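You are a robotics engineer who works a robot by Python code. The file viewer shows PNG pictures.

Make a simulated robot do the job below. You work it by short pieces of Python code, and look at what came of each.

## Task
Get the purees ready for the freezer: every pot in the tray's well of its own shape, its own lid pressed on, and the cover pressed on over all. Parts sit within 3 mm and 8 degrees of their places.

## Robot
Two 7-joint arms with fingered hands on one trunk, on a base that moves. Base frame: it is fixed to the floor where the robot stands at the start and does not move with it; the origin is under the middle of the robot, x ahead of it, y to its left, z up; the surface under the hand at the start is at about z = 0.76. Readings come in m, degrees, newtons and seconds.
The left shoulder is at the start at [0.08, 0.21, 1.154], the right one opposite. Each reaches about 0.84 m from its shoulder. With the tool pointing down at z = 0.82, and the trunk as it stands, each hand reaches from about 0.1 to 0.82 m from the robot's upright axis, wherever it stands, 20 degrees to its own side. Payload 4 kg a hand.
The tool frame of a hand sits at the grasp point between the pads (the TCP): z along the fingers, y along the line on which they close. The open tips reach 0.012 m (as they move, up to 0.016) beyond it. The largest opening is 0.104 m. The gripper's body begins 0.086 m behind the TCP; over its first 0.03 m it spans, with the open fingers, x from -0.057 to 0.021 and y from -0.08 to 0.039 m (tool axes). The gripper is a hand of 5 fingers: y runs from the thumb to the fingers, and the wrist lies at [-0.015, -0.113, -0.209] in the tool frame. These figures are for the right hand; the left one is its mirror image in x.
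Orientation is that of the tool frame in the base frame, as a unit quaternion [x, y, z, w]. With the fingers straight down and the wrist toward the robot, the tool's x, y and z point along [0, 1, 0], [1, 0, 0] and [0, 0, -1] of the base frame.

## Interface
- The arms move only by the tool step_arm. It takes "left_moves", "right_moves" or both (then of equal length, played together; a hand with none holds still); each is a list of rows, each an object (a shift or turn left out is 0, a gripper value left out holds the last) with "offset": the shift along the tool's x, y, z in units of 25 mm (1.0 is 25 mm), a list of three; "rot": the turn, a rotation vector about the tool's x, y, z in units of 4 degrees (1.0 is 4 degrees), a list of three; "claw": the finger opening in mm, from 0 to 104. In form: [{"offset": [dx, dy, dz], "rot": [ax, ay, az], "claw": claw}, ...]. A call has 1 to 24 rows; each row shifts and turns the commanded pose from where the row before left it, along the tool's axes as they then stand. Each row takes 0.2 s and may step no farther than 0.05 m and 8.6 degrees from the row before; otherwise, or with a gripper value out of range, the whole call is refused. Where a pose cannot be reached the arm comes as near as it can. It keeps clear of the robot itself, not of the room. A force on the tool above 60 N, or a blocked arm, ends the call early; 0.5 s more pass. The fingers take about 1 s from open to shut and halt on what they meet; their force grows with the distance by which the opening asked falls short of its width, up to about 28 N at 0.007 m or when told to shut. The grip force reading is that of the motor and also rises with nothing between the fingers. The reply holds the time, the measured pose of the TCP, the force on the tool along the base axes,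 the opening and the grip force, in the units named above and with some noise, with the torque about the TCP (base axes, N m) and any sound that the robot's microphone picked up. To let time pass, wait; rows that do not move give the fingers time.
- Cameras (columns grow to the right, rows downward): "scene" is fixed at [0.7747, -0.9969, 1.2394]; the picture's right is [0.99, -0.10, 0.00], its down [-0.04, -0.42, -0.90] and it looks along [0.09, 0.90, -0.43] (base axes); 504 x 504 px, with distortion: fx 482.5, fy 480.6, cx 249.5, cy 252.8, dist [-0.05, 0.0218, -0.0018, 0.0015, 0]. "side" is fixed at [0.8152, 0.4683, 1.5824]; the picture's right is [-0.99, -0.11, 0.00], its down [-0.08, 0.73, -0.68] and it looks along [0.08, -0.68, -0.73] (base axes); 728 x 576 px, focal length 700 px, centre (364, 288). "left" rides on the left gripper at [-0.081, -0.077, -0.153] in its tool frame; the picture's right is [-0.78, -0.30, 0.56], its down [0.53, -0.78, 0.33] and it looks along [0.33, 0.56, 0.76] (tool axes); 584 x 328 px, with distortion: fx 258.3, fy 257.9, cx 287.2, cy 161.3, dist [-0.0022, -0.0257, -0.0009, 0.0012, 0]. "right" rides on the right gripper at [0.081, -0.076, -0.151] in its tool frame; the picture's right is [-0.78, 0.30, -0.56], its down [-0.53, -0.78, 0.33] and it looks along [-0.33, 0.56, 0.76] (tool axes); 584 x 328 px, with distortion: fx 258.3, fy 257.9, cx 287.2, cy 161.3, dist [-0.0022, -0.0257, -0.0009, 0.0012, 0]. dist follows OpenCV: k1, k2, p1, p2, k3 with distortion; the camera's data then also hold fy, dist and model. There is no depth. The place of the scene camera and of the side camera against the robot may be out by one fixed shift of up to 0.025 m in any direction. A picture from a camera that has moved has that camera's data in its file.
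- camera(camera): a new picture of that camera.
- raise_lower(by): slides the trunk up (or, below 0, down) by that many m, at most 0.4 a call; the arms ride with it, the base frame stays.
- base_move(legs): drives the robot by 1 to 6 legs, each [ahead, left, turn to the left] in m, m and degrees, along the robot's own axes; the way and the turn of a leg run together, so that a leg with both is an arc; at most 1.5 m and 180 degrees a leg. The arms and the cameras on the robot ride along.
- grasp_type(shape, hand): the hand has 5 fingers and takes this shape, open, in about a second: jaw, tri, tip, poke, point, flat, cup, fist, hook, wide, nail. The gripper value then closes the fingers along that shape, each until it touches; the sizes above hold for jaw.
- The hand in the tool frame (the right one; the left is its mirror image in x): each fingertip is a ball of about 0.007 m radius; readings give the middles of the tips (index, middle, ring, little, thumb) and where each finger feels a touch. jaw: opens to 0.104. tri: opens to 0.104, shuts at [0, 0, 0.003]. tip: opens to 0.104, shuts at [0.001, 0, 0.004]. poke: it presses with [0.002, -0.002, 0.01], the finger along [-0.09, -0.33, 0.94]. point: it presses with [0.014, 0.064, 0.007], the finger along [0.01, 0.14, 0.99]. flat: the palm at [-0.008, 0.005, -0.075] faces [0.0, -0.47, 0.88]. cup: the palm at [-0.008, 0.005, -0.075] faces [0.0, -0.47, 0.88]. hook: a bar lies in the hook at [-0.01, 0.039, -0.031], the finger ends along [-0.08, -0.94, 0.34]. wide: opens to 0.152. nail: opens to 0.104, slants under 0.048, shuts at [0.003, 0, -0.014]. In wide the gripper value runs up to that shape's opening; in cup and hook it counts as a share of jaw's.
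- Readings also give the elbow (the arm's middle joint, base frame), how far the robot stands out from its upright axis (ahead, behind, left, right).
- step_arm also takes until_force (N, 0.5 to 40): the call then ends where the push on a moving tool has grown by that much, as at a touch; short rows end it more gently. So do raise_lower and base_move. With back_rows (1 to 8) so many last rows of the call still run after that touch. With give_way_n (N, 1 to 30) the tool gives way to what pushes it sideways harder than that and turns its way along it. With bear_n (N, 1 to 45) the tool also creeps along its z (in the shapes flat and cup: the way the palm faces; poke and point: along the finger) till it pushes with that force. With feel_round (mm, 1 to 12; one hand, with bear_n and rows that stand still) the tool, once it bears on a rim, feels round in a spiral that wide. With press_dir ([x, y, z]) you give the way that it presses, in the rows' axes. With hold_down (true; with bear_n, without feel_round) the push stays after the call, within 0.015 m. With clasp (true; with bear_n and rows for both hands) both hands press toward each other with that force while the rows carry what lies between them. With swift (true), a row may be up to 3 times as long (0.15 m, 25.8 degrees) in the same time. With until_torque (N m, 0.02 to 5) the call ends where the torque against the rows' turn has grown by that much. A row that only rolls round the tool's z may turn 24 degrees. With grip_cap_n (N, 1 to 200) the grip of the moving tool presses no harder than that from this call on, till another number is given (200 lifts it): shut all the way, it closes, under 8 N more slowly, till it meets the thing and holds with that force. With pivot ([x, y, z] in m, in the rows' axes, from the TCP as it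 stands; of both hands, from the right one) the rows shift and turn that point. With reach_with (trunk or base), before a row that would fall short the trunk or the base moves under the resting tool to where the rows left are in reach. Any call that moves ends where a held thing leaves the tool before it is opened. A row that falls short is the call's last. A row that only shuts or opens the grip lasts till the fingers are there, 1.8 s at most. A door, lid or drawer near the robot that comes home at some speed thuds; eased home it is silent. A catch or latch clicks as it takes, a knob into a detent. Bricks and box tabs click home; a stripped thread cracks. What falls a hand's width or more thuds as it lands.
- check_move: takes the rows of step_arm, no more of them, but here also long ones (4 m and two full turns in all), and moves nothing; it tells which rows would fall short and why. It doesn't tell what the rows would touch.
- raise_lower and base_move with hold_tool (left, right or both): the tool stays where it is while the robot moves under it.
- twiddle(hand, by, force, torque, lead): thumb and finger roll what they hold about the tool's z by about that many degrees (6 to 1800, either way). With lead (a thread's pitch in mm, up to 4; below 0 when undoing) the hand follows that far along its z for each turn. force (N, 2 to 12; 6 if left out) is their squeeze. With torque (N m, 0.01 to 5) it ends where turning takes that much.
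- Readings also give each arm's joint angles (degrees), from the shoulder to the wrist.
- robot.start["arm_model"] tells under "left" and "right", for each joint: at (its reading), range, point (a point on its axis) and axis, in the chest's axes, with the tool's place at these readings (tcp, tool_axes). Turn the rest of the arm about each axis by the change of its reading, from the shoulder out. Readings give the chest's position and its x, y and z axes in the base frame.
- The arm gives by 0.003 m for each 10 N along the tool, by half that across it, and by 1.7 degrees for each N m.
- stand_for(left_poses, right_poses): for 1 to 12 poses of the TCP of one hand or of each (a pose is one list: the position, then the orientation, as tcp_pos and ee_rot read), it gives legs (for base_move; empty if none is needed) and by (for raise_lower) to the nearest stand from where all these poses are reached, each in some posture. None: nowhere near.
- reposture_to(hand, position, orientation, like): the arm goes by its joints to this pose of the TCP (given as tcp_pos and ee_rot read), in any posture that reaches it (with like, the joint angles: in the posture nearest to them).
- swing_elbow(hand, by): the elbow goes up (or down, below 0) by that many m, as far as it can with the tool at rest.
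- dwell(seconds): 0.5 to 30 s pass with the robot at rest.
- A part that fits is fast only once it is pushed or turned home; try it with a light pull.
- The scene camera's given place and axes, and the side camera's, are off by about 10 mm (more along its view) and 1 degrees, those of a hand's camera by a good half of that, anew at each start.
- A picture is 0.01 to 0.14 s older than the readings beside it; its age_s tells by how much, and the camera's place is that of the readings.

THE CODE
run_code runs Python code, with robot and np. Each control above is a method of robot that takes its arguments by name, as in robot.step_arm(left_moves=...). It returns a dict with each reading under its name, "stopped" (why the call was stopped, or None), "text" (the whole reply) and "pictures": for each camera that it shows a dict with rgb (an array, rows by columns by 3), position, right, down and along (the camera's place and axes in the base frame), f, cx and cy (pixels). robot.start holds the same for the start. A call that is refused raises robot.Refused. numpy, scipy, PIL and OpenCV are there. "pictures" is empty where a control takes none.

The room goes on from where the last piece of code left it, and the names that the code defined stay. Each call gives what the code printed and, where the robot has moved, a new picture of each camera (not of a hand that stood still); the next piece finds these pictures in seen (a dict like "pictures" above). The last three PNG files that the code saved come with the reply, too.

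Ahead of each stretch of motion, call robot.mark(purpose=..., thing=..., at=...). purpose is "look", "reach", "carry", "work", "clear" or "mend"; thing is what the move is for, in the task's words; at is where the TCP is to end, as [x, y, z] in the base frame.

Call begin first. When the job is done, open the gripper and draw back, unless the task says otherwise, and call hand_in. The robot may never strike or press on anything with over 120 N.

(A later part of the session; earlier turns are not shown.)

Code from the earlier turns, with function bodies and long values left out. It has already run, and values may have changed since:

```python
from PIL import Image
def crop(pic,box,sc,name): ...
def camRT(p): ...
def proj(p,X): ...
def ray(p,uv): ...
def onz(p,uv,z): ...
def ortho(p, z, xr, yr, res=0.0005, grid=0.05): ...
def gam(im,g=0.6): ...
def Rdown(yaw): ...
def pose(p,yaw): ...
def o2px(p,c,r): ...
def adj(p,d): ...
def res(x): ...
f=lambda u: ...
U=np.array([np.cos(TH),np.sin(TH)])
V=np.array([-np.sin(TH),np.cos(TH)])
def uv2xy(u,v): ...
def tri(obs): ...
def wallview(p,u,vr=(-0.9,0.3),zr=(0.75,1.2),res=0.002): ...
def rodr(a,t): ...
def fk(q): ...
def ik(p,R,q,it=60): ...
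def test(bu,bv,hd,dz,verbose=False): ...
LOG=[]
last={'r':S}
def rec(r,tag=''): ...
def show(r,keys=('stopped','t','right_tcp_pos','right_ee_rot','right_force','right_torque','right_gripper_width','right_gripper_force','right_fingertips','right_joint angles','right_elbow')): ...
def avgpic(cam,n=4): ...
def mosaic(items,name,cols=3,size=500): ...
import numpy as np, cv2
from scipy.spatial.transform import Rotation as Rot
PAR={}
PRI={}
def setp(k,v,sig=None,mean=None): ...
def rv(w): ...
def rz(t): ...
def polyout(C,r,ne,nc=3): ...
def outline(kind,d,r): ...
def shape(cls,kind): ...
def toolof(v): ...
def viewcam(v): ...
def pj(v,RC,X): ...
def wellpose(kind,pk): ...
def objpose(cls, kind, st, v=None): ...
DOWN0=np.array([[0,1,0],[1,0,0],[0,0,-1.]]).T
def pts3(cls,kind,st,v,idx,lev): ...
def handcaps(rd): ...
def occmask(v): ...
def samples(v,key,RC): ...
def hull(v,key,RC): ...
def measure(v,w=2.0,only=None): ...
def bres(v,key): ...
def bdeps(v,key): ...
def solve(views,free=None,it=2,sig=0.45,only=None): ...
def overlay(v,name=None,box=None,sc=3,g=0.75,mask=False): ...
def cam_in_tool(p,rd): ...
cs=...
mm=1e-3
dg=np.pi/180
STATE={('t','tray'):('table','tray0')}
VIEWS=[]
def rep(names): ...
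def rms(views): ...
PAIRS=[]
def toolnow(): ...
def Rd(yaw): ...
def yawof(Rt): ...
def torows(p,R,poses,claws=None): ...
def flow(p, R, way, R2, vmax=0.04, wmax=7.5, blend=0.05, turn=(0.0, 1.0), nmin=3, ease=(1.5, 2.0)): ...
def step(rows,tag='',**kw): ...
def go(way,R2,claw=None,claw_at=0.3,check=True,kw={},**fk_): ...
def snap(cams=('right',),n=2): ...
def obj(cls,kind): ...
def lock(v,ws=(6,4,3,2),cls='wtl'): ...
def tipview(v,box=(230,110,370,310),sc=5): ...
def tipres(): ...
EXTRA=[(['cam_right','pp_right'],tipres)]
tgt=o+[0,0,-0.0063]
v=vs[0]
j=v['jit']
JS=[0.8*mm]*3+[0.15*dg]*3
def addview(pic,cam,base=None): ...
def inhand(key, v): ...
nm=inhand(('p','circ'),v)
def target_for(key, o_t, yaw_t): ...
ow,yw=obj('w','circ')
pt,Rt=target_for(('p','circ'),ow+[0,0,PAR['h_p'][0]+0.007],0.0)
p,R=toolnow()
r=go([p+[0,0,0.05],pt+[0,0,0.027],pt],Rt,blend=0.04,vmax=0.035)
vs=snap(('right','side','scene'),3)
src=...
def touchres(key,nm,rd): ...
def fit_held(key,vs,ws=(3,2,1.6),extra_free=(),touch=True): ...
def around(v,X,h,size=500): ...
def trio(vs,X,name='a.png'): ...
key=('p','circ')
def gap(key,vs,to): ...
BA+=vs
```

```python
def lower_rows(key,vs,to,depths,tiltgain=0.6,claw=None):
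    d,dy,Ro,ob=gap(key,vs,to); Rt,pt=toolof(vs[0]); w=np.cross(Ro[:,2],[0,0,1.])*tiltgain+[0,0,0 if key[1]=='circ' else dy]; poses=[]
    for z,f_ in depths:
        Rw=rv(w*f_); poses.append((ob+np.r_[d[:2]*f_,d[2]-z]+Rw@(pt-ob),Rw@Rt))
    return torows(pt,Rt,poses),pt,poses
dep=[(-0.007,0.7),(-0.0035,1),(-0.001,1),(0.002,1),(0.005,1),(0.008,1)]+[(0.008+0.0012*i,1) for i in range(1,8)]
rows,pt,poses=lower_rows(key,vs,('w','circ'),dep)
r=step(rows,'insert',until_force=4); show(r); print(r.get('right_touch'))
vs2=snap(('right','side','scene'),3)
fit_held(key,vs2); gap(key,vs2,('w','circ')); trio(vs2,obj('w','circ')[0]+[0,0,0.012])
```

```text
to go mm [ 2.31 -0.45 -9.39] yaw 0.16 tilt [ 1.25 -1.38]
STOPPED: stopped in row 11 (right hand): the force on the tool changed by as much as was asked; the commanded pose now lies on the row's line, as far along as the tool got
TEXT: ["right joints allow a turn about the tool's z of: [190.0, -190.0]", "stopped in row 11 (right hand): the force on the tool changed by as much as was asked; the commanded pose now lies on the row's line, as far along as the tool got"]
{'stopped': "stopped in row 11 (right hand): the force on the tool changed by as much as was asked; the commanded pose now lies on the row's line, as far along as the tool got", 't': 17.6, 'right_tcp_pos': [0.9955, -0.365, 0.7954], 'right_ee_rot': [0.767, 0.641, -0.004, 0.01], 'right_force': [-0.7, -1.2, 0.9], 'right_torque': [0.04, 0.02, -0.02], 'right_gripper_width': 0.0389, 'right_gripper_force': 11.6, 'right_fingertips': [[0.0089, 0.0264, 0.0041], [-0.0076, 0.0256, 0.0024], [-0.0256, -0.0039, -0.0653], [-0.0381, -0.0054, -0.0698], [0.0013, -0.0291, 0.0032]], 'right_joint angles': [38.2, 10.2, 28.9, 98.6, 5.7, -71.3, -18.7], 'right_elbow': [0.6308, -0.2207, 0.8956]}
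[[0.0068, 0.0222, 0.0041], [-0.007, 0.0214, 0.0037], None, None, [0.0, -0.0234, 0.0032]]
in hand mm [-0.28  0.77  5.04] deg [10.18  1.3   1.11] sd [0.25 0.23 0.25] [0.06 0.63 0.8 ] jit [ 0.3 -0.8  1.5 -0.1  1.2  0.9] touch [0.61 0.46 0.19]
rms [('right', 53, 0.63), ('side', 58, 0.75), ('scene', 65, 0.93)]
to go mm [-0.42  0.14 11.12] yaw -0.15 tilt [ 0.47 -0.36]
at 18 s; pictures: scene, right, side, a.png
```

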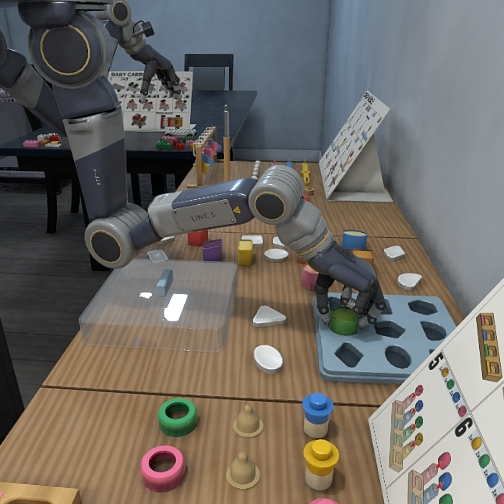

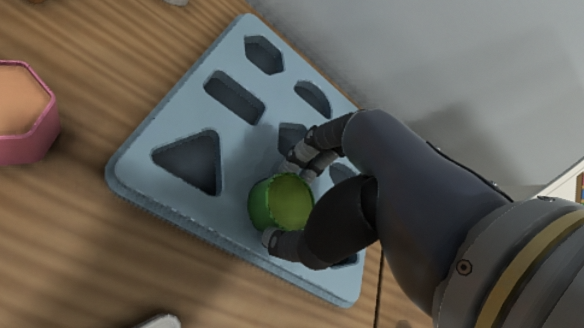

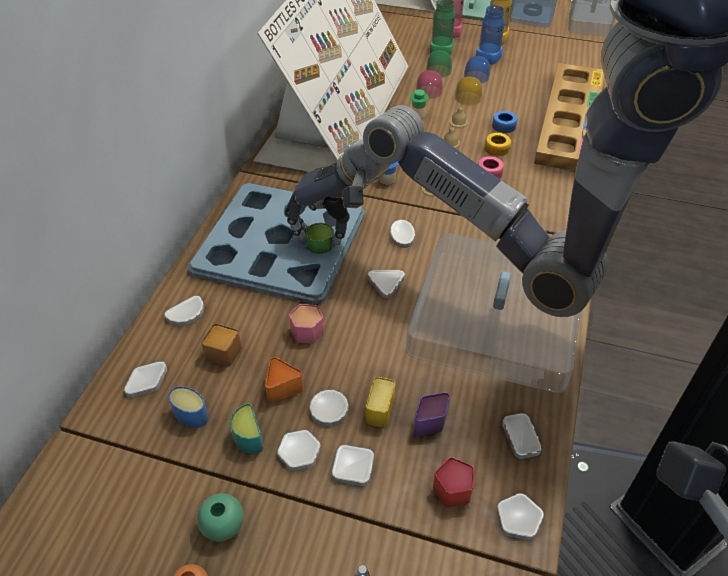

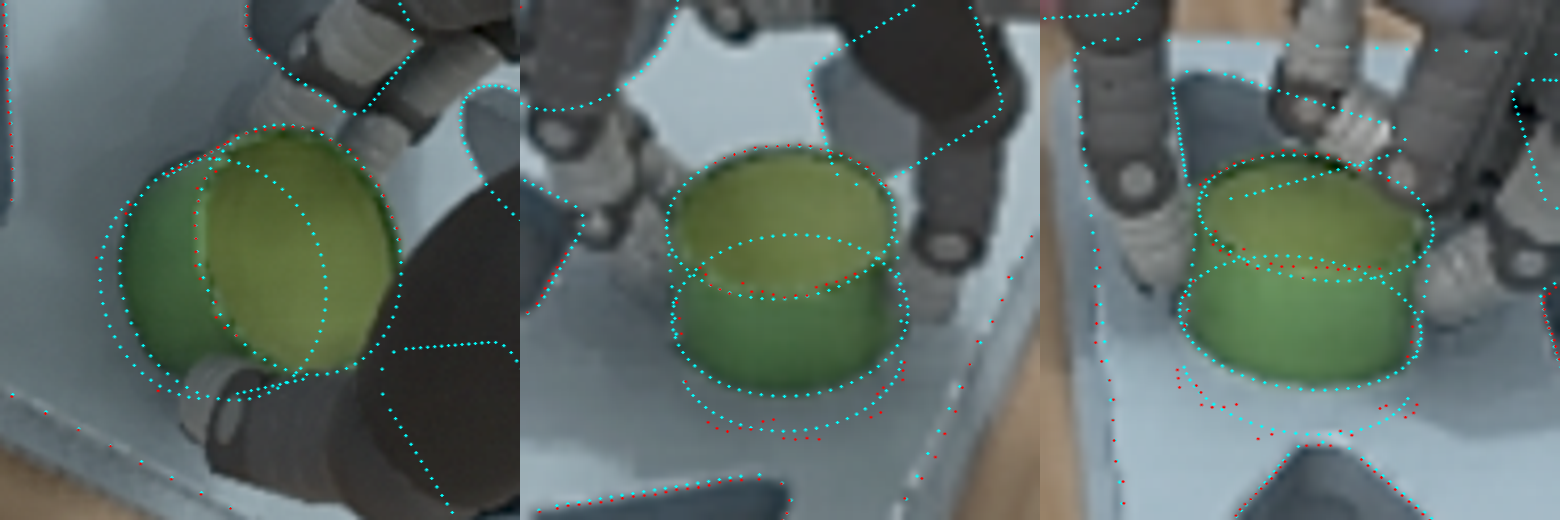

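```python
PAR['floor'][0]=PAR['h_t'][0]-0.0113; PRI['floor']=(PAR['floor'].copy(),np.array([1*mm]))
def dense(key,k=6):
    P,N=shape(*key); P2=np.roll(P,-1,0); return np.vstack([P+(P2-P)*t for t in np.arange(k)/k])
def grasp_geom(key,g,s=0.0,rb=0.0055):
    # tool centre (in the thing's axes) and tip span for closing along angle g, shifted sideways by s
    P=dense(key)@rz(g)[:2,:2]; ys=[]
    for lat,sg in((0.0088,1),(-0.0089,1),(0.0005,-1)):
        d=P[:,1]-(s+lat); m=np.abs(d)<rb; ys.append(sg*np.max(sg*P[m,0]+np.sqrt(rb*rb-d[m]**2)))
    yf=(ys[0]+ys[1])/2; c=(yf+ys[2])/2+0.0006
    return rz(g)[:2,:2]@[c,s],(yf-ys[2]-0.0145)*1000,ys
def sdist(key,X,st=None):
    R,o,h,_=objpose(*key,st or STATE[key]); h=PAR['h_'+key[0]][0]; P,N=shape(*key); x=(X-o)@R
    d2=((x[:,None,:2]-P)*N).sum(-1).max(1); dz=np.maximum(x[:,2],-h-x[:,2]); return np.where((d2>0)&(dz>0),np.hypot(d2,dz),np.maximum(d2,dz))
def tips_at(w): 
    y=w/2000+0.0073; return [[0.0087,y-0.0005,0.0038],[-0.009,y-0.0005,0.004],[-0.025,-0.007,-0.057],[-0.036,-0.008,-0.063],[0.0005,-y-0.0008,0.0034]]
def clear(poses,claws,held=None,skip=(),tipsf=None):
    best={}
    def note(k,d):
        if d<best.get(k,9): best[k]=d
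    PP=[poses[0]]+[(a[0]+(b[0]-a[0])*t,rv(Rot.from_matrix(b[1]@a[1].T).as_rotvec()*t)@a[1]) for a,b in zip(poses,poses[1:]) for t in(0.33,0.67,1)]; CC=[claws[0]]+[c for c in claws[1:] for t in range(3)]
    for (p,R),w in zip(PP,CC):
        X=[];rr=[]
        for a,b,r1,r2 in handcaps({'right_fingertips':(tipsf or tips_at)(w)}):
            for t in np.linspace(0,1,4): X.append(a+t*(b-a)); rr.append(r1+t*(r2-r1)-0.001)
        X+=[[0.088,-0.083,-0.162],[-0.015,-0.113,-0.209],[-0.03,-0.03,-0.11]]; rr+=[0.026,0.055,0.032]; X=p+np.array(X)@R.T; rr=np.array(rr); nh=len(X)
        if held:
            q=PAR[STATE[held][1]]; L=R@DOWN0.T; Ro=L@rv(np.r_[q[4:6],0])@rz(q[2]); P=shape(*held)[0][::2]
            Y=p+L@[q[0],q[1],q[3]]+np.c_[P,np.full(len(P),-PAR['h_'+held[0]][0])]@Ro.T; X=np.vstack([X,Y]); rr=np.r_[rr,np.zeros(len(Y))]
        note('wall',(1.275-X[:,:2]@U-rr).min()); uu,vv=X[:,:2]@U,X[:,:2]@V
        note('board',(np.hypot(np.maximum(vv+0.387,0),np.maximum((1.06-uu)*0.876+(X[:,2]-0.76)*0.482,0))-rr).min())
        for k in STATE:
            if k[0] in 'plc' and k!=held and k not in skip and STATE[k][0]!='hand':
                if np.linalg.norm(obj(*k)[0]-p)<(0.13 if k[0]!='c' else 0.3): note(k[0]+'_'+k[1],(sdist(k,X)-rr).min())
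        note('tray',(sdist(('t','tray'),X[:nh])-rr[:nh]).min())
    return {k:round(float(d*1000),1) for k,d in sorted(best.items(),key=lambda a:a[1])[:4]}
YT=lambda:PAR[STATE[('t','tray')][1]][2]
def sym_yaw(key,want):
    per=2*np.pi/{'tri':3,'pent':5,'hex':6,'sq':4,'half':1,'circ':3600}.get(key[1],2); y=obj(*key)[1]; return y+np.round((want-y)/per)*per
def grasp_pose(key,want,g=0.0,s=0.0,zt=None):
    yo=sym_yaw(key,want*dg); o,_=obj(*key); c,w,ys=grasp_geom(key,g*dg,s)
    z=o[2]-0.0063 if zt is None else zt
    return np.r_[o[:2]+rz(yo)[:2,:2]@c,z],Rd(yo+g*dg),w,yo
dr=PAR['d_rho']; GR=np.degrees(np.arctan2(dr[0],dr[1])); print('rhombus side normal',GR)
setp('c_cover_0',[0.70,-0.245,-9.5*dg]); STATE[('c','cover')]=('table','c_cover_0'); PAR['h_c'][0]=0.04
PG=dict(sq=(-10,0,0),oval=(58,0,0),rho=(-41,GR,-0.003),half=(26,0,0),pent=(0,0,0),hex=(30,0,0),rect=(-3,0,0),tri=(61,0,0))
for k,(want,g,s) in PG.items():
    key=('p',k); p,R,w,yo=grasp_pose(key,want,g,s); print(k,p,round(np.degrees(yawof(R)),1),round(w,1),np.round(np.array(grasp_geom(key,g*dg,s)[2])*1000,1),STATE[key],clear([(p,R)],[w+24]) if 1 else '')
for s in(-0.006,-0.004,-0.002,0,0.002,0.004): print(s,np.round(np.array(grasp_geom(('p','rho'),GR*dg,s)[2])*1000,1),np.round(np.array(grasp_geom(('l','rho'),GR*dg,s)[2])*1000,1))
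```

```text
rhombus side normal 30.037577866554408
sq [ 1.1002 -0.1357  0.7902] -13.1 38.3 [ 26.4  26.4 -26.4] ('table', 'p_sq_0') {'p_sq': 10.2, 'p_tri': 32.4, 'l_half': 39.1, 'l_rho': 45.3}
oval [ 1.1177 -0.0274  0.7902] 64.1 30.0 [ 21.9  21.8 -22.6] ('table', 'p_oval_0') {'p_oval': 10.2, 'p_sq': 40.9, 'p_half': 57.0, 'l_rho': 64.3}
rho [ 0.7948 -0.0576  0.7902] -11.1 32.5 [ 23.8  22.6 -23.8] ('table', 'p_rho_0') {'p_rect': 4.8, 'p_rho': 10.1, 'c_cover': 43.7, 'l_rect': 55.8}
half [ 1.034  -0.0016  0.7902] 27.6 28.5 [ 20.9  20.9 -22.1] ('table', 'p_half_0') {'p_half': 10.2, 'l_hex': 21.2, 'p_oval': 21.3, 'p_tri': 32.9}
pent [0.7626 0.0404 0.7902] -1.3 39.8 [ 27.2  27.1 -27.1] ('table', 'p_pent_0') {'p_pent': 8.8, 'l_pent': 19.9, 'p_rho': 43.0, 'l_sq': 58.2}
hex [ 0.9871 -0.1893  0.7902] 31.6 41.0 [ 27.7  27.7 -27.7] ('table', 'p_hex_0') {'p_hex': 10.2, 'p_tri': 37.2, 'p_sq': 42.1, 'tray': 42.8}
rect [ 0.8647 -0.066   0.7902] -7.1 26.3 [ 20.4  20.4 -20.4] ('table', 'p_rect_0') {'p_rho': 6.8, 'p_rect': 10.2, 'l_circ': 13.4, 'l_sq': 55.7}
tri [ 1.0046 -0.0812  0.7902] 63.5 39.0 [ 30.4  30.2 -23.2] ('table', 'p_tri_0') {'p_half': 6.3, 'p_tri': 7.5, 'p_hex': 39.0, 'l_hex': 43.1}
-0.006 [ 23.8  20.6 -23.8] [ 26.8  24.5 -26.8]
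-0.004 [ 23.8  22.2 -23.8] [ 26.8  25.4 -26.8]
-0.002 [ 23.8  23.  -23.8] [ 26.8  26.2 -26.8]
0 [ 23.8  23.6 -23.8] [ 26.8  26.7 -26.8]
0.002 [ 23.8  23.8 -23.8] [ 26.8  26.8 -26.8]
0.004 [ 23.8  23.8 -23.8] [ 26.8  26.8 -26.8]
at 18 s; pictures: none, as the robot has not moved
```

```python
def cur():
    v=last['hv']
    if v['pic']['read']['t']!=last['r']['t']:
        v=snap(('right',),1)[0]; relock(v)
    Rt,pt=toolof(v); return pt,Rt
def relock(v,ws=(3,2)):
    for w in ws:
        measure(v,w); ks=[k for k in v['blk'] if v['objs'][k][0]!='hand']
        if ks: solve([v],[v['jit']],only=ks)
def settle(key,where,vs):
    R,o,h,_=objpose(*key,STATE[key],vs[0]); nm='%s_%s_s%d'%(*key,vs[0]['id']); yw=np.arctan2(R[1,0],R[0,0])
    if where=='well': setp(nm,[o[0],o[1],yw],[1*mm,1*mm,1e-3 if key[1]=='circ' else 3*dg])
    else: setp(nm,[o[0],o[1],yw,o[2],0,0],[2*mm,2*mm,1e-3 if key[1]=='circ' else 4*dg,3*mm,3*dg,3*dg])
    STATE[key]=(where,nm)
def run(poses,claws,p,R,tag,pre=[],**kw):
    rows=torows(p,R,poses,claws); c=robot.check_move(right_moves=rows[:24])['text'].split('\n')[0]
    assert c.startswith('every row'),c
    r=step(pre+rows,tag,**kw); print(tag,'rows',len(rows),'t',r['t'],'elbow',np.round(r['right_elbow'],3),'chest z',r['chest position'][2],'F',r['right_force'],'joints',np.round(r['right_joint angles']).tolist()); return r
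def step(rows,tag='',**kw):
    r=None
    for i in range(0,len(rows),24):
        r=rec(robot.step_arm(right_moves=rows[i:i+24],**kw),tag)
        if r['stopped']: print('STOPPED:',r['stopped'][:90]); break
    extra=[l for l in r['text'].split('\n') if not l.startswith(('t:','left_','right_','trunk','robot x','stands','chest','right joints allow','stopped in row'))]
    if extra: print('TEXT:',extra)
    return r
NAME=dict(circ='round',sq='square',oval='oval',rho='diamond',half='half-round',pent='five-sided',hex='six-sided',rect='oblong',tri='three-sided')
def fl(p): return [float(a) for a in p]
def reach(key,pg,Rg,wopen,wrel=None,wnow=None,zc=0.838,minclear=3,dry=False,blend=0.028,via=[],prev=None,turn=(0.08,0.88),**fk_):
    p,R=cur(); w0=wrel or wnow
    way=[np.r_[p[:2],max(zc,p[2]+0.002)]]+via+[np.r_[pg[:2],zc],pg]
    poses,sk=flow(p,R,way,Rg,blend=blend,turn=turn,**fk_); claws=[w0 if (ps[0][2]<p[2]+0.02 and k<0.3 and p[2]<zc-0.02) else wopen for ps,k in zip(poses,sk)]
    c=clear([(p,R)]+poses,[w0]+claws,skip=[prev] if prev else []); print('clear',c); assert min(c.values())>minclear
    if dry: return
    if wrel:
        robot.mark(purpose='clear',thing=NAME[prev[1]]+(' pot' if prev[0]=='p' else ' lid'),at=fl(p)); step([{'claw':float(wrel)}],'release')
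    robot.mark(purpose='reach',thing=NAME[key[1]]+(' pot' if key[0]=='p' else ' lid'),at=fl(pg))
    return run(poses,claws,p,R,'reach')
def grip(key,w,cap=12,**kw):
    v0=snap(('right',),2)[0]; v0['near']=[key]; relock(v0); Rt,pt=toolof(v0)
    r=step([{'claw':float(max(0,w-12))}],'grip',grip_cap_n=cap,**kw); print('width',r['right_gripper_width'],'expected',round(w,1),'force',r['right_gripper_force'],'touch',r.get('right_touch'))
    vs=snap(('right',),2); v=vs[0]; v['near']=[key]; PAR[v['jit']][:]=PAR[v0['jit']]; nm=inhand(key,v); v['objs'][key]=STATE[key]; PRI[nm][1][[3,4,5]]=[0.7*mm,1*dg,1*dg]
    fit_held(key,vs); PRI[nm]=(PAR[nm].copy(),np.array([1.5*mm,1.5*mm,1e-3 if key[1]=='circ' else 3*dg,1*mm,1.5*dg,1.5*dg])); return vs
def carry(key,o_t,yaw_t,zc=0.85,minclear=4,blend=0.03,skip=(),via=[],turn=(0.1,0.88),**fk_):
    p,R=cur(); pt,Rt=target_for(key,o_t,yaw_t); w=last['r']['right_gripper_width']*1000
    poses,sk=flow(p,R,[np.r_[p[:2],zc]]+via+[np.r_[pt[:2],zc],pt],Rt,blend=blend,turn=turn,vmax=0.036,**fk_)
    c=clear([(p,R)]+poses,[w]*(len(poses)+1),held=key,skip=skip); print('clear',c); assert min(c.values())>minclear
    robot.mark(purpose='carry',thing=NAME[key[1]]+(' pot to its well' if key[0]=='p' else ' lid to its pot'),at=fl(pt-[0,0,0.018 if key[0]=='p' else 0.01]))
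    r=run(poses,None,p,R,'carry'); vs=snap(('right','side','scene'),3); relock(vs[0]); return vs
def pot_to_hover(k,prev,margin=20):
    key=('p',k); want,g,s=PG[k]; pg,Rg,w,yo=grasp_pose(key,want,g,s)
    reach(key,pg,Rg,w+margin,wrel=last['r']['right_gripper_width']*1000+12,prev=prev)
    vg=grip(key,w)
    assert abs(last['r']['right_gripper_width']*1000-w)<4 and sum(t is not None for t in last['r']['right_touch'])>=2
    q=PAR[STATE[key][1]]; per=2*np.pi/{'tri':3,'pent':5,'hex':6,'sq':4,'half':1,'circ':3600}.get(k,2); sh=np.round((q[2]+g*dg)/per)*per
    ow,yw=obj('w',k); vs=carry(key,ow+[0,0,PAR['h_p'][0]+0.007],yw+sh)
    fit_held(key,vs); gap(key,vs,('w',k)); trio(vs,ow+[0,0,0.02]); return vs
PG['rho']=(-41,GR,0.0015)
settle(('p','circ'),'well',vs2)
vs=pot_to_hover('sq',('p','circ'))
```

```text
clear {'p_sq': 8.2, 'tray': 8.8, 'p_tri': 33.9, 'p_hex': 36.4}
reach rows 10 t 21.3 elbow [ 0.701 -0.178  0.917] chest z 1.1938 F [-0.7, 0.5, -0.2] joints [14.0, 26.0, 14.0, 77.0, -22.0, -68.0, 25.0]
width 0.0359 expected 38.3 force 12.2 touch [[0.0085, 0.02, 0.0035], [-0.0085, 0.02, 0.0037], None, None, [0.0006, -0.022, 0.0028]]
in hand mm [-0.97  0.56  5.17] deg [0.53 0.36 0.34] sd [0.28 0.33 0.4 ] [0.97 0.71 0.7 ] jit [-0.1 -0.4  0.3  0.4  0.2  1. ] touch [0.31 0.16 0.2 ]
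rms [('right', 60, 0.56)]
clear {'tray': 26.9, 'wall': 36.3, 'p_tri': 42.0, 'l_half': 48.0}
carry rows 13 t 25.6 elbow [ 0.778 -0.272  0.957] chest z 1.1935 F [0.4, 1.3, 0.2] joints [54.0, 41.0, 26.0, 62.0, 1.0, -66.0, -29.0]
in hand mm [-0.64  0.82  4.75] deg [0.09 0.07 1.32] sd [0.24 0.33 0.26] [0.58 0.66 0.56] jit [-0.3 -2.4  1.2 -2.5  1.4 -0.2] touch [ 0.45 -0.26  0.31]
rms [('right', 67, 0.6), ('side', 63, 0.74), ('scene', 13, 0.33)]
to go mm [ 1.66 -0.35 -5.97] yaw 0.68 tilt [ 0.8  -0.05]
at 26 s; pictures: scene, right, side, a.png
```

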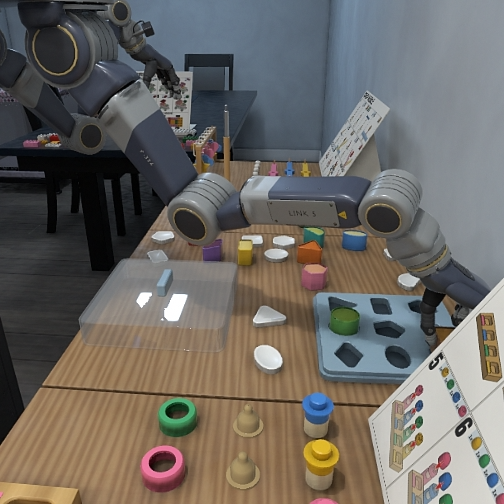

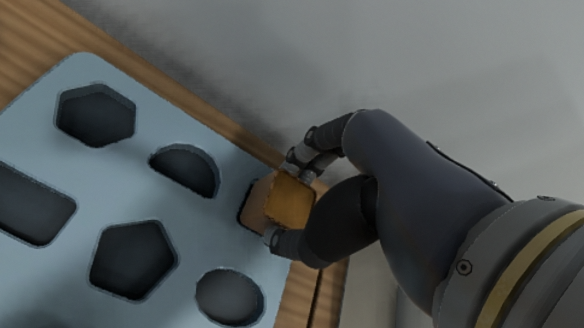

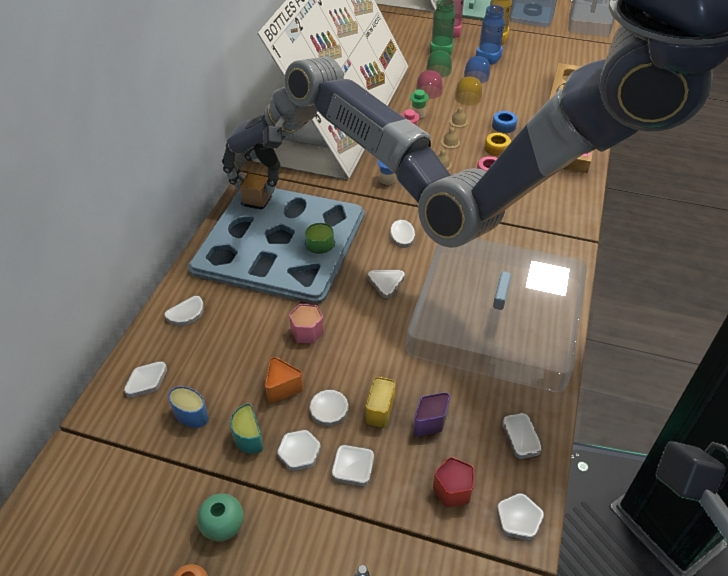

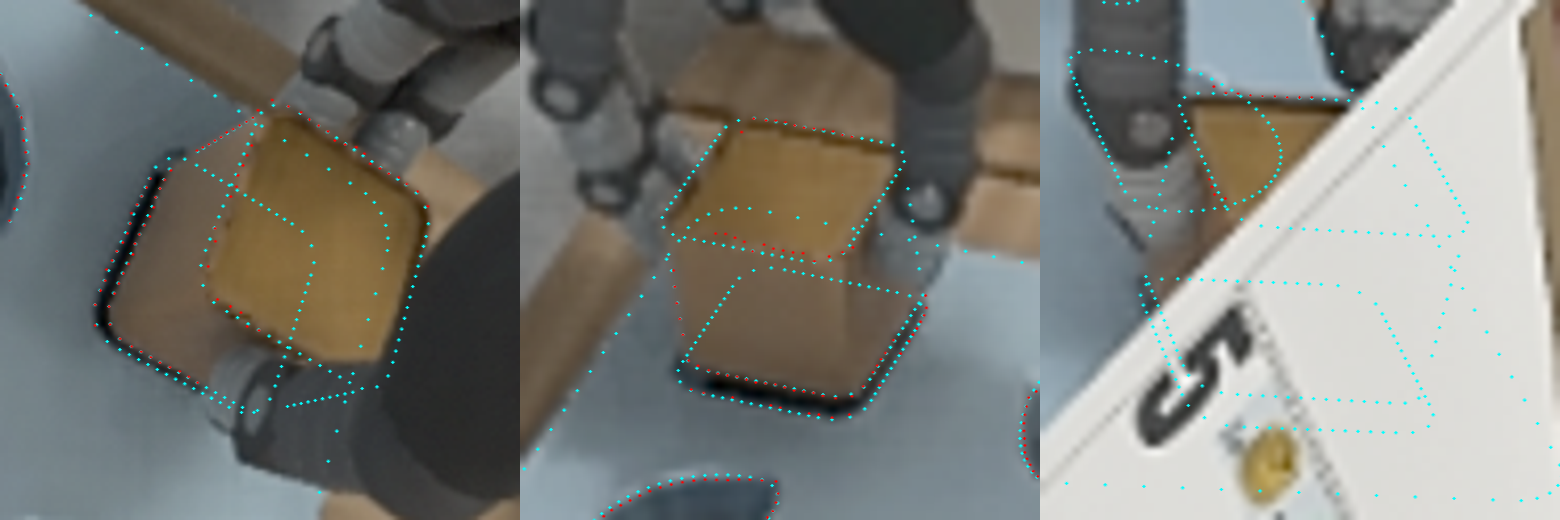

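```python
src=src.replace("wt*=np.where(typ==1,0.4,0.8)","wt*=np.where(typ==1,0.12,0.8)")
src=src.replace("        if key[0]=='t': ok&=typ==1\n","        if key[0]=='t': ok&=typ==1\n        if key[0]=='p' and v['objs'][key][0]=='hand' and np.abs(o[:2]-wellpose(key[1],v['objs'][('t','tray')][1])[1][:2]).max()<0.02: ok&=X[:,2]>PAR['ztab'][0]+PAR['h_t'][0]+0.001\n")
exec(src); open('fit.py','w').write(src)
def seat_pot(k,vs):
    key=('p',k); fit_held(key,vs,(1.6,)); d=gap(key,vs,('w',k))[0]; h=-d[2]
    dep=[(-h*0.75,0.7),(-min(0.003,h*0.4),1),(0.0,1),(0.0035,1),(0.007,1),(0.0095,1)]+[(0.0095+0.0012*i,1) for i in range(1,6)]
    rows,pt,poses=lower_rows(key,vs,('w',k),dep,tiltgain=0.5)
    r=step(rows,'insert',until_force=4); print('F',r['right_force'],'t',r['t'])
    v2=snap(('right','side','scene'),2); relock(v2[0]); fit_held(key,v2,(2,1.6)); d=gap(key,v2,('w',k))[0]
    if d[2]<0.0095: trio(v2,obj('w',k)[0]+[0,0,0.012]); raise RuntimeError('not seated')
    settle(key,'well',v2); return v2
HOV=[vs]
vs2=seat_pot('sq',vs)
vs=pot_to_hover('oval',('p','sq')); HOV.append(vs)
```

```text
in hand mm [-0.69  0.99  4.75] deg [-0.01 -0.29  1.18] sd [0.27 0.37 0.26] [0.6  0.74 0.64] jit [-0.3 -2.4  1.2 -2.5  1.4 -0.3] touch [ 0.47 -0.21  0.27]
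rms [('right', 66, 0.63), ('side', 63, 0.74), ('scene', 12, 0.32)]
to go mm [ 1.65 -0.29 -5.97] yaw 0.79 tilt [0.73 0.33]
to go mm [ 1.65 -0.29 -5.97] yaw 0.79 tilt [0.73 0.33]
STOPPED: stopped in row 11 (right hand): the force on the tool changed by as much as was asked; the
F [-0.4, 0.5, 0.8] t 28.4
in hand mm [-1.32  0.91  5.19] deg [-0.29  0.4  -0.01] sd [0.31 0.4  0.41] [1.05 1.04 1.16] jit [ 1.  -0.2  1.8 -0.5 -0.5 -1. ] touch [ 0.5  -0.11  0.59]
rms [('right', 42, 0.72), ('side', 32, 0.27)]
to go mm [-0.51 -0.26 10.7 ] yaw 0.59 tilt [-0.53 -0.13]
clear {'p_oval': 8.2, 'tray': 9.1, 'wall': 32.7, 'p_half': 56.7}
reach rows 16 t 33.4 elbow [ 0.781 -0.176  0.959] chest z 1.1942 F [-0.4, 1.6, 0.5] joints [24.0, 43.0, 8.0, 51.0, 25.0, -73.0, -60.0]
width 0.0272 expected 30.0 force 11.8 touch [[0.0069, 0.0155, 0.0038], [-0.0075, 0.0159, 0.0044], None, None, [-0.0006, -0.0169, 0.0025]]
in hand mm [-0.7  -4.62  7.74] deg [-2.28 -0.25  0.47] sd [0.3  0.32 0.41] [1.07 0.71 0.62] jit [-0.3  1.5  1.5  0.9  5.9 -0.3] touch [ 0.52 -0.21 -0.67]
rms [('right', 57, 0.43)]
clear {'p_sq': 20.8, 'tray': 24.3, 'p_circ': 35.7, 'l_rho': 40.0}
carry rows 17 t 38.5 elbow [ 0.729 -0.256  0.924] chest z 1.1954 F [0.0, 0.5, -0.7] joints [53.0, 29.0, 28.0, 79.0, 8.0, -73.0, -34.0]
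in hand mm [-0.32 -5.03  7.34] deg [-0.8   0.08  0.98] sd [0.24 0.27 0.24] [0.71 0.68 0.61] jit [0.6 0.1 0.8 1.9 2.  1.3] touch [-0.58  0.77 -0.25]
rms [('right', 52, 0.42), ('side', 61, 0.66), ('scene', 68, 0.63)]
to go mm [-2.26  1.07 -4.45] yaw -1.61 tilt [ 0.13 -0.91]
at 39 s; pictures: scene, right, side, a.png
```

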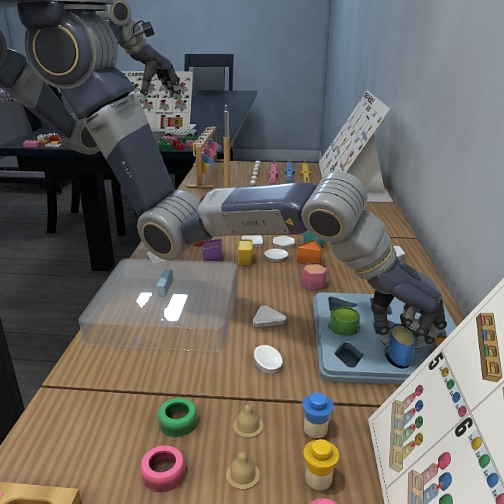

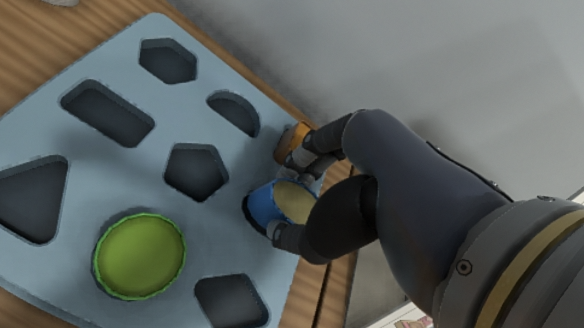

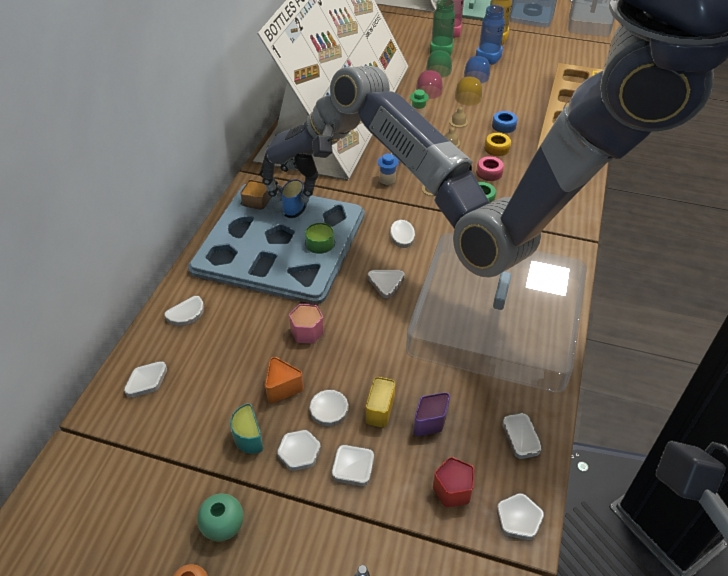

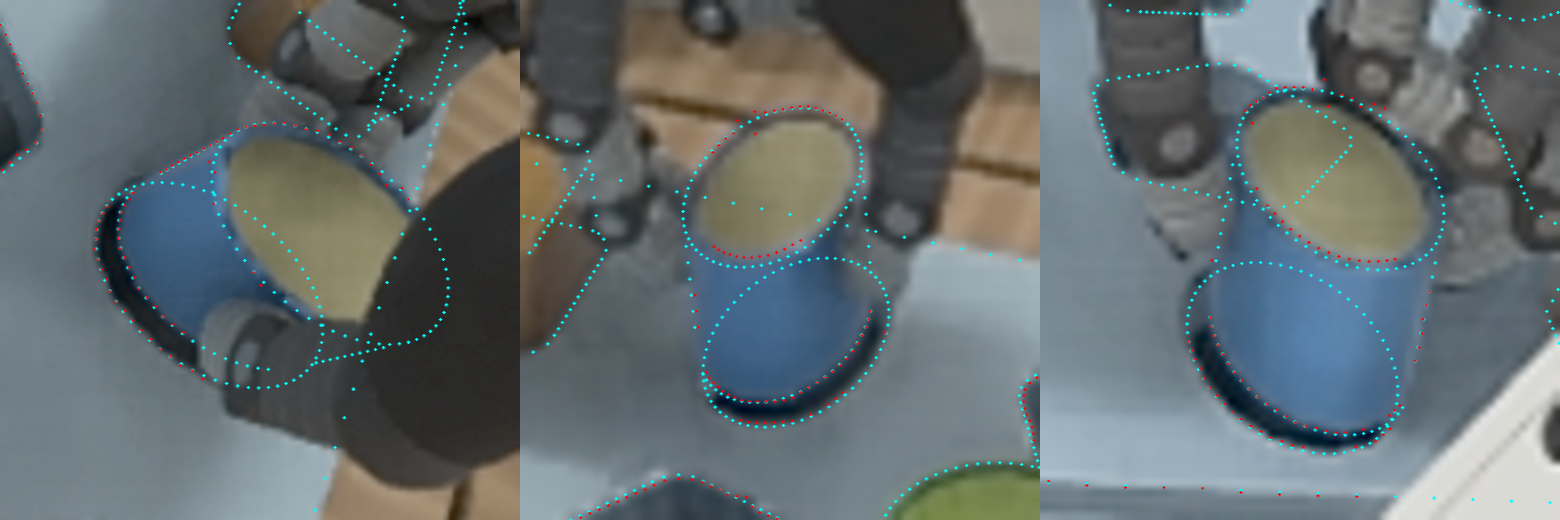

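```python
CMD={'R':None}
def applyrows(p,R,rows):
    for w in rows:
        p=p+R@np.array(w.get('offset',[0,0,0]))*0.025; R=R@rv(np.radians(np.array(w.get('rot',[0,0,0.]))*4))
    return p,R
_step=step
def step(rows,tag='',**kw):
    r=_step(rows,tag,**kw)
    if CMD['R'] is not None: CMD['R']=applyrows(np.zeros(3),CMD['R'],rows)[1]
    return r
def curcmd(gain=0.35):
    p,R=cur()
    if CMD['R'] is None: CMD['R']=R
    else:
        w=Rot.from_matrix(R@CMD['R'].T).as_rotvec(); print('  seen-cmd deg',np.degrees(w).round(2)); CMD['R']=rv(w*(gain if np.linalg.norm(w)<1*dg else 1))@CMD['R']
    return p,CMD['R']
import inspect
def reach(key,pg,Rg,wopen,wrel=None,wnow=None,zc=0.838,minclear=3,dry=False,blend=0.028,via=[],prev=None,turn=(0.08,0.88),**fk_):
    p,R=cur() if dry else curcmd(); w0=wrel or wnow
    way=[np.r_[p[:2],max(zc,p[2]+0.002)]]+via+[np.r_[pg[:2],zc],pg]
    poses,sk=flow(p,R,way,Rg,blend=blend,turn=turn,**fk_); claws=[w0 if (ps[0][2]<p[2]+0.02 and k<0.3 and p[2]<zc-0.02) else wopen for ps,k in zip(poses,sk)]
    c=clear([(p,R)]+poses,[w0]+claws,skip=[prev] if prev else []); print('clear',c); assert min(c.values())>minclear
    if dry: return
    if wrel:
        robot.mark(purpose='clear',thing=NAME[prev[1]]+(' pot' if prev[0]=='p' else ' lid'),at=fl(p)); step([{'claw':float(wrel)}],'release')
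    robot.mark(purpose='reach',thing=NAME[key[1]]+(' pot' if key[0]=='p' else ' lid'),at=fl(pg))
    r=run(poses,claws,p,R,'reach'); v=snap(('right',),2)[0]; v['near']=[key]; relock(v,(4,3,2)); Rt,pt=toolof(v)
    print('  landed mm',((pt-pg)*1000).round(1),'deg',np.degrees(Rot.from_matrix(Rt@Rg.T).as_rotvec()).round(2),'reading',((r['right_tcp_pos']-pg)*1000).round(1)); return r
def grip(key,w,cap=12,**kw):
    cur(); v0=last['hv']
    r=step([{'claw':float(max(0,w-12))}],'grip',grip_cap_n=cap,**kw); print('width',r['right_gripper_width'],'expected',round(w,1),'force',r['right_gripper_force'],'touch',r.get('right_touch'))
    vs=snap(('right',),2); v=vs[0]; v['near']=[key]; PAR[v['jit']][:]=PAR[v0['jit']]; nm=inhand(key,v); v['objs'][key]=STATE[key]; PRI[nm][1][[3,4,5]]=[0.7*mm,1*dg,1*dg]
    fit_held(key,vs); PRI[nm]=(PAR[nm].copy(),np.array([1.5*mm,1.5*mm,1e-3 if key[1]=='circ' else 3*dg,1*mm,1.5*dg,1.5*dg])); return vs
def carry(key,o_t,yaw_t,zc=0.85,minclear=4,blend=0.03,skip=(),via=[],turn=(0.1,0.88),**fk_):
    p,R=curcmd(); pt,Rt=target_for(key,o_t,yaw_t); w=last['r']['right_gripper_width']*1000
    poses,sk=flow(p,R,[np.r_[p[:2],zc]]+via+[np.r_[pt[:2],zc],pt],Rt,blend=blend,turn=turn,vmax=0.036,**fk_)
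    c=clear([(p,R)]+poses,[w]*(len(poses)+1),held=key,skip=skip); print('clear',c); assert min(c.values())>minclear
    robot.mark(purpose='carry',thing=NAME[key[1]]+(' pot to its well' if key[0]=='p' else ' lid to its pot'),at=fl(pt-[0,0,0.018 if key[0]=='p' else 0.01]))
    r=run(poses,None,p,R,'carry'); vs=snap(('right','side','scene'),3); relock(vs[0],(4,3,2)); R2,p2=toolof(vs[0])
    print('  landed mm',((p2-pt)*1000).round(1),'deg',np.degrees(Rot.from_matrix(R2@Rt.T).as_rotvec()).round(2),'reading',((r['right_tcp_pos']-pt)*1000).round(1)); return vs
CMD['R']=cur()[1]
vs2=seat_pot('oval',vs)
vs=pot_to_hover('rect',('p','oval'),margin=20); HOV.append(vs)
```

```text
in hand mm [-0.33 -5.02  7.34] deg [-0.74  0.08  0.91] sd [0.24 0.27 0.24] [0.71 0.68 0.6 ] jit [0.6 0.  0.8 2.1 2.  1.4] touch [-0.58  0.76 -0.25]
rms [('right', 52, 0.34), ('side', 61, 0.65), ('scene', 66, 0.62)]
to go mm [-2.28  1.08 -4.47] yaw -1.68 tilt [ 0.06 -0.91]
to go mm [-2.28  1.08 -4.47] yaw -1.68 tilt [ 0.06 -0.91]
STOPPED: stopped in row 7 (right hand): the force on the tool changed by as much as was asked; the 
F [0.3, 0.2, -1.6] t 40.4
in hand mm [-0.56 -5.07  7.47] deg [-2.51  0.03  0.46] sd [0.32 0.37 0.33] [1.45 0.9  1.  ] jit [ 0.7 -0.6  1.   0.6  0.4  0.8] touch [ 0.87 -0.09  0.17]
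rms [('right', 36, 0.43), ('side', 29, 0.88), ('scene', 43, 0.81)]
to go mm [0.36 0.81 2.84] yaw 1.89 tilt [-0.06 -0.1 ]
Traceback (most recent call last):
  File "code25", line 43, in <module>
    vs2=seat_pot('oval',vs)
  File "code24", line 11, in seat_pot
    if d[2]<0.0095: trio(v2,obj('w',k)[0]+[0,0,0.012]); raise RuntimeError('not seated')
                                                        ^^^^^^^^^^^^^^^^^^^^^^^^^^^^^^^^
RuntimeError: not seated
at 40 s; pictures: scene, right, side, a.png
```

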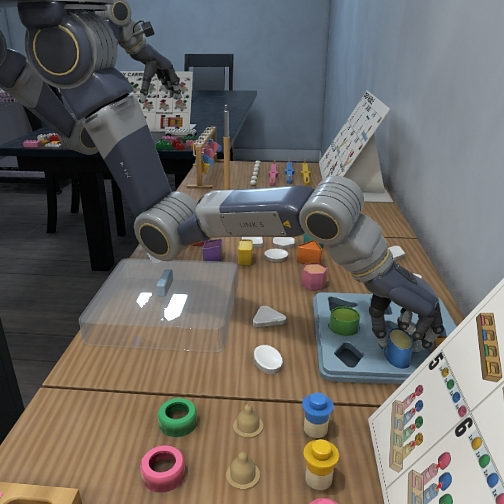

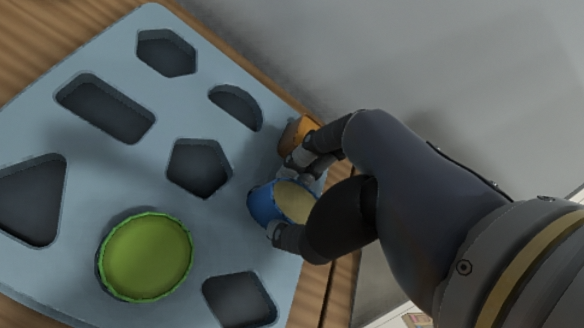

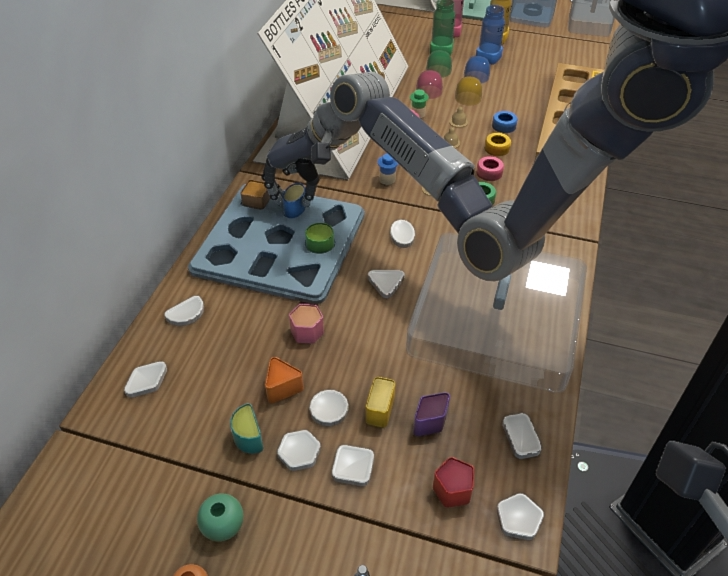

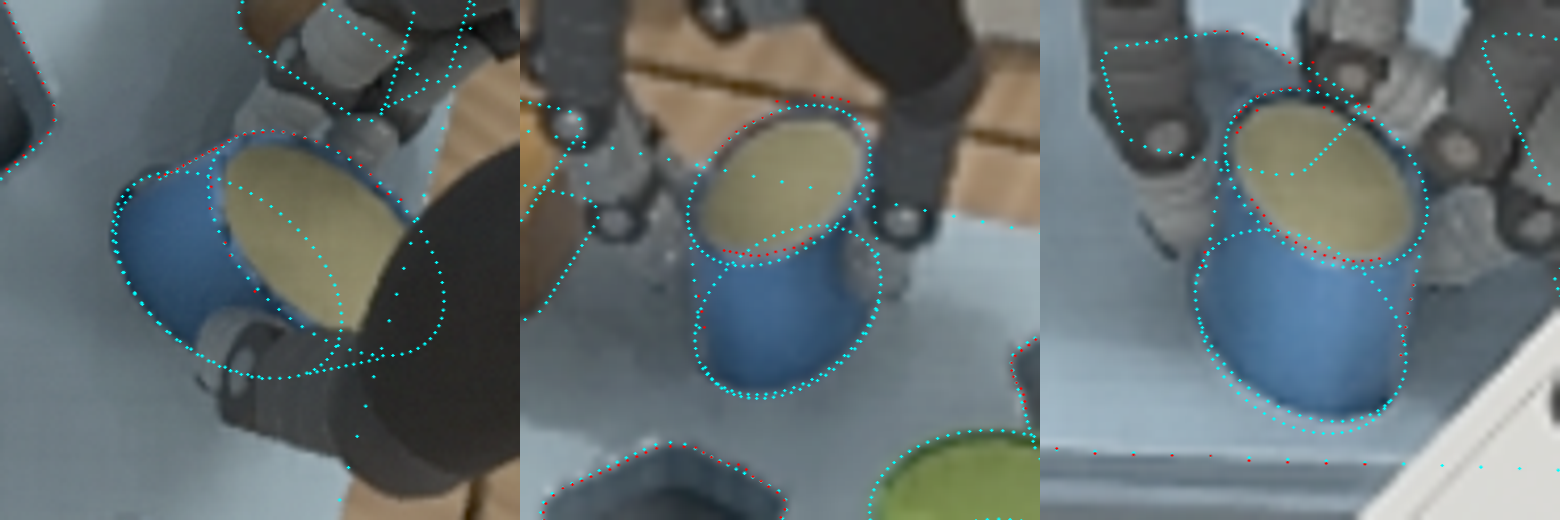

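```python
print(last['r']['text'].split('right_tcp_pos')[1][:900])
v2=VIEWS[-3:]; Rt,pt=toolof(v2[0]); print(pt,obj('w','oval'),np.degrees(yawof(Rt)))
Rh,ph=toolof(vs[0]); print('hover',ph,np.degrees(yawof(Rh)))
def raw(vs,X,name,hs={'right':62,'side':28,'scene':30},size=620,g=0.55):
    T=[]
    for x_ in vs:
        u=pj(x_,viewcam(x_),X); h=hs[x_['cam']]; T.append(np.array(Image.fromarray(gam(x_['pic']['rgb'],g)).crop((int(u[0]-h),int(u[1]-h),int(u[0]-h)+2*h,int(u[1]-h)+2*h)).resize((size,size),Image.BICUBIC)))
    Image.fromarray(np.hstack(T)).save(name)
X=obj('w','oval')[0]+[0,0,0.015]; raw(v2,X,'a.png'); raw(vs,X,'b.png')
crop(gam(v2[0]['pic']['rgb'],0.6),(30,20,290,220),6,'c.png')
```

```text
: [1.0539, -0.4439, 0.8014]
right_ee_rot: [0.764, 0.645, 0.004, 0.004]
right_force: [0.3, 0.2, -1.6]
right_torque: [-0.04, -0.03, -0.01]
right_gripper_width: 0.0275
right_gripper_force: 12.2
right_shape: tri
right_fingertips: [[0.0085, 0.0193, 0.004], [-0.0076, 0.0205, 0.0041], [-0.0241, -0.0034, -0.0658], [-0.0365, -0.0065, -0.0702], [0.0001, -0.0221, 0.0028]]
right_touch: [[0.0066, 0.016, 0.0039], [-0.0085, 0.0161, 0.0043], -, -, [-0.0002, -0.0175, 0.0025]]
right_joint angles: [52.2, 27.8, 27.9, 79.0, 6.5, -71.1, -31.8]
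right_elbow: [0.719, -0.2497, 0.9227]
right joints allow a turn about the tool's z of: [140.0, -100.0]
trunk travel left (down, up): [-0.569, 0.271]
robot x, y, heading: [0.4031, -0.1235, 39.7]
stands out: [0.607, 0.27, 0.276, 0.722]
chest position: [0.4044, -0.1225, 1.1954]
chest axes: [[0.7686, 0.6397, -0.0023], [-0.6397, 0.7686, 0.0009], [0.0023, 0.0008, 1.0]]
stoppe
[ 1.0545 -0.4446  0.8018] (array([ 1.0534, -0.4486,  0.7759]), np.float64(-0.17873551372879976)) -9.627684791472667
hover [ 1.0568 -0.4453  0.8093] -7.833084976480856
at 40 s; pictures: a.png, b.png, c.png
```

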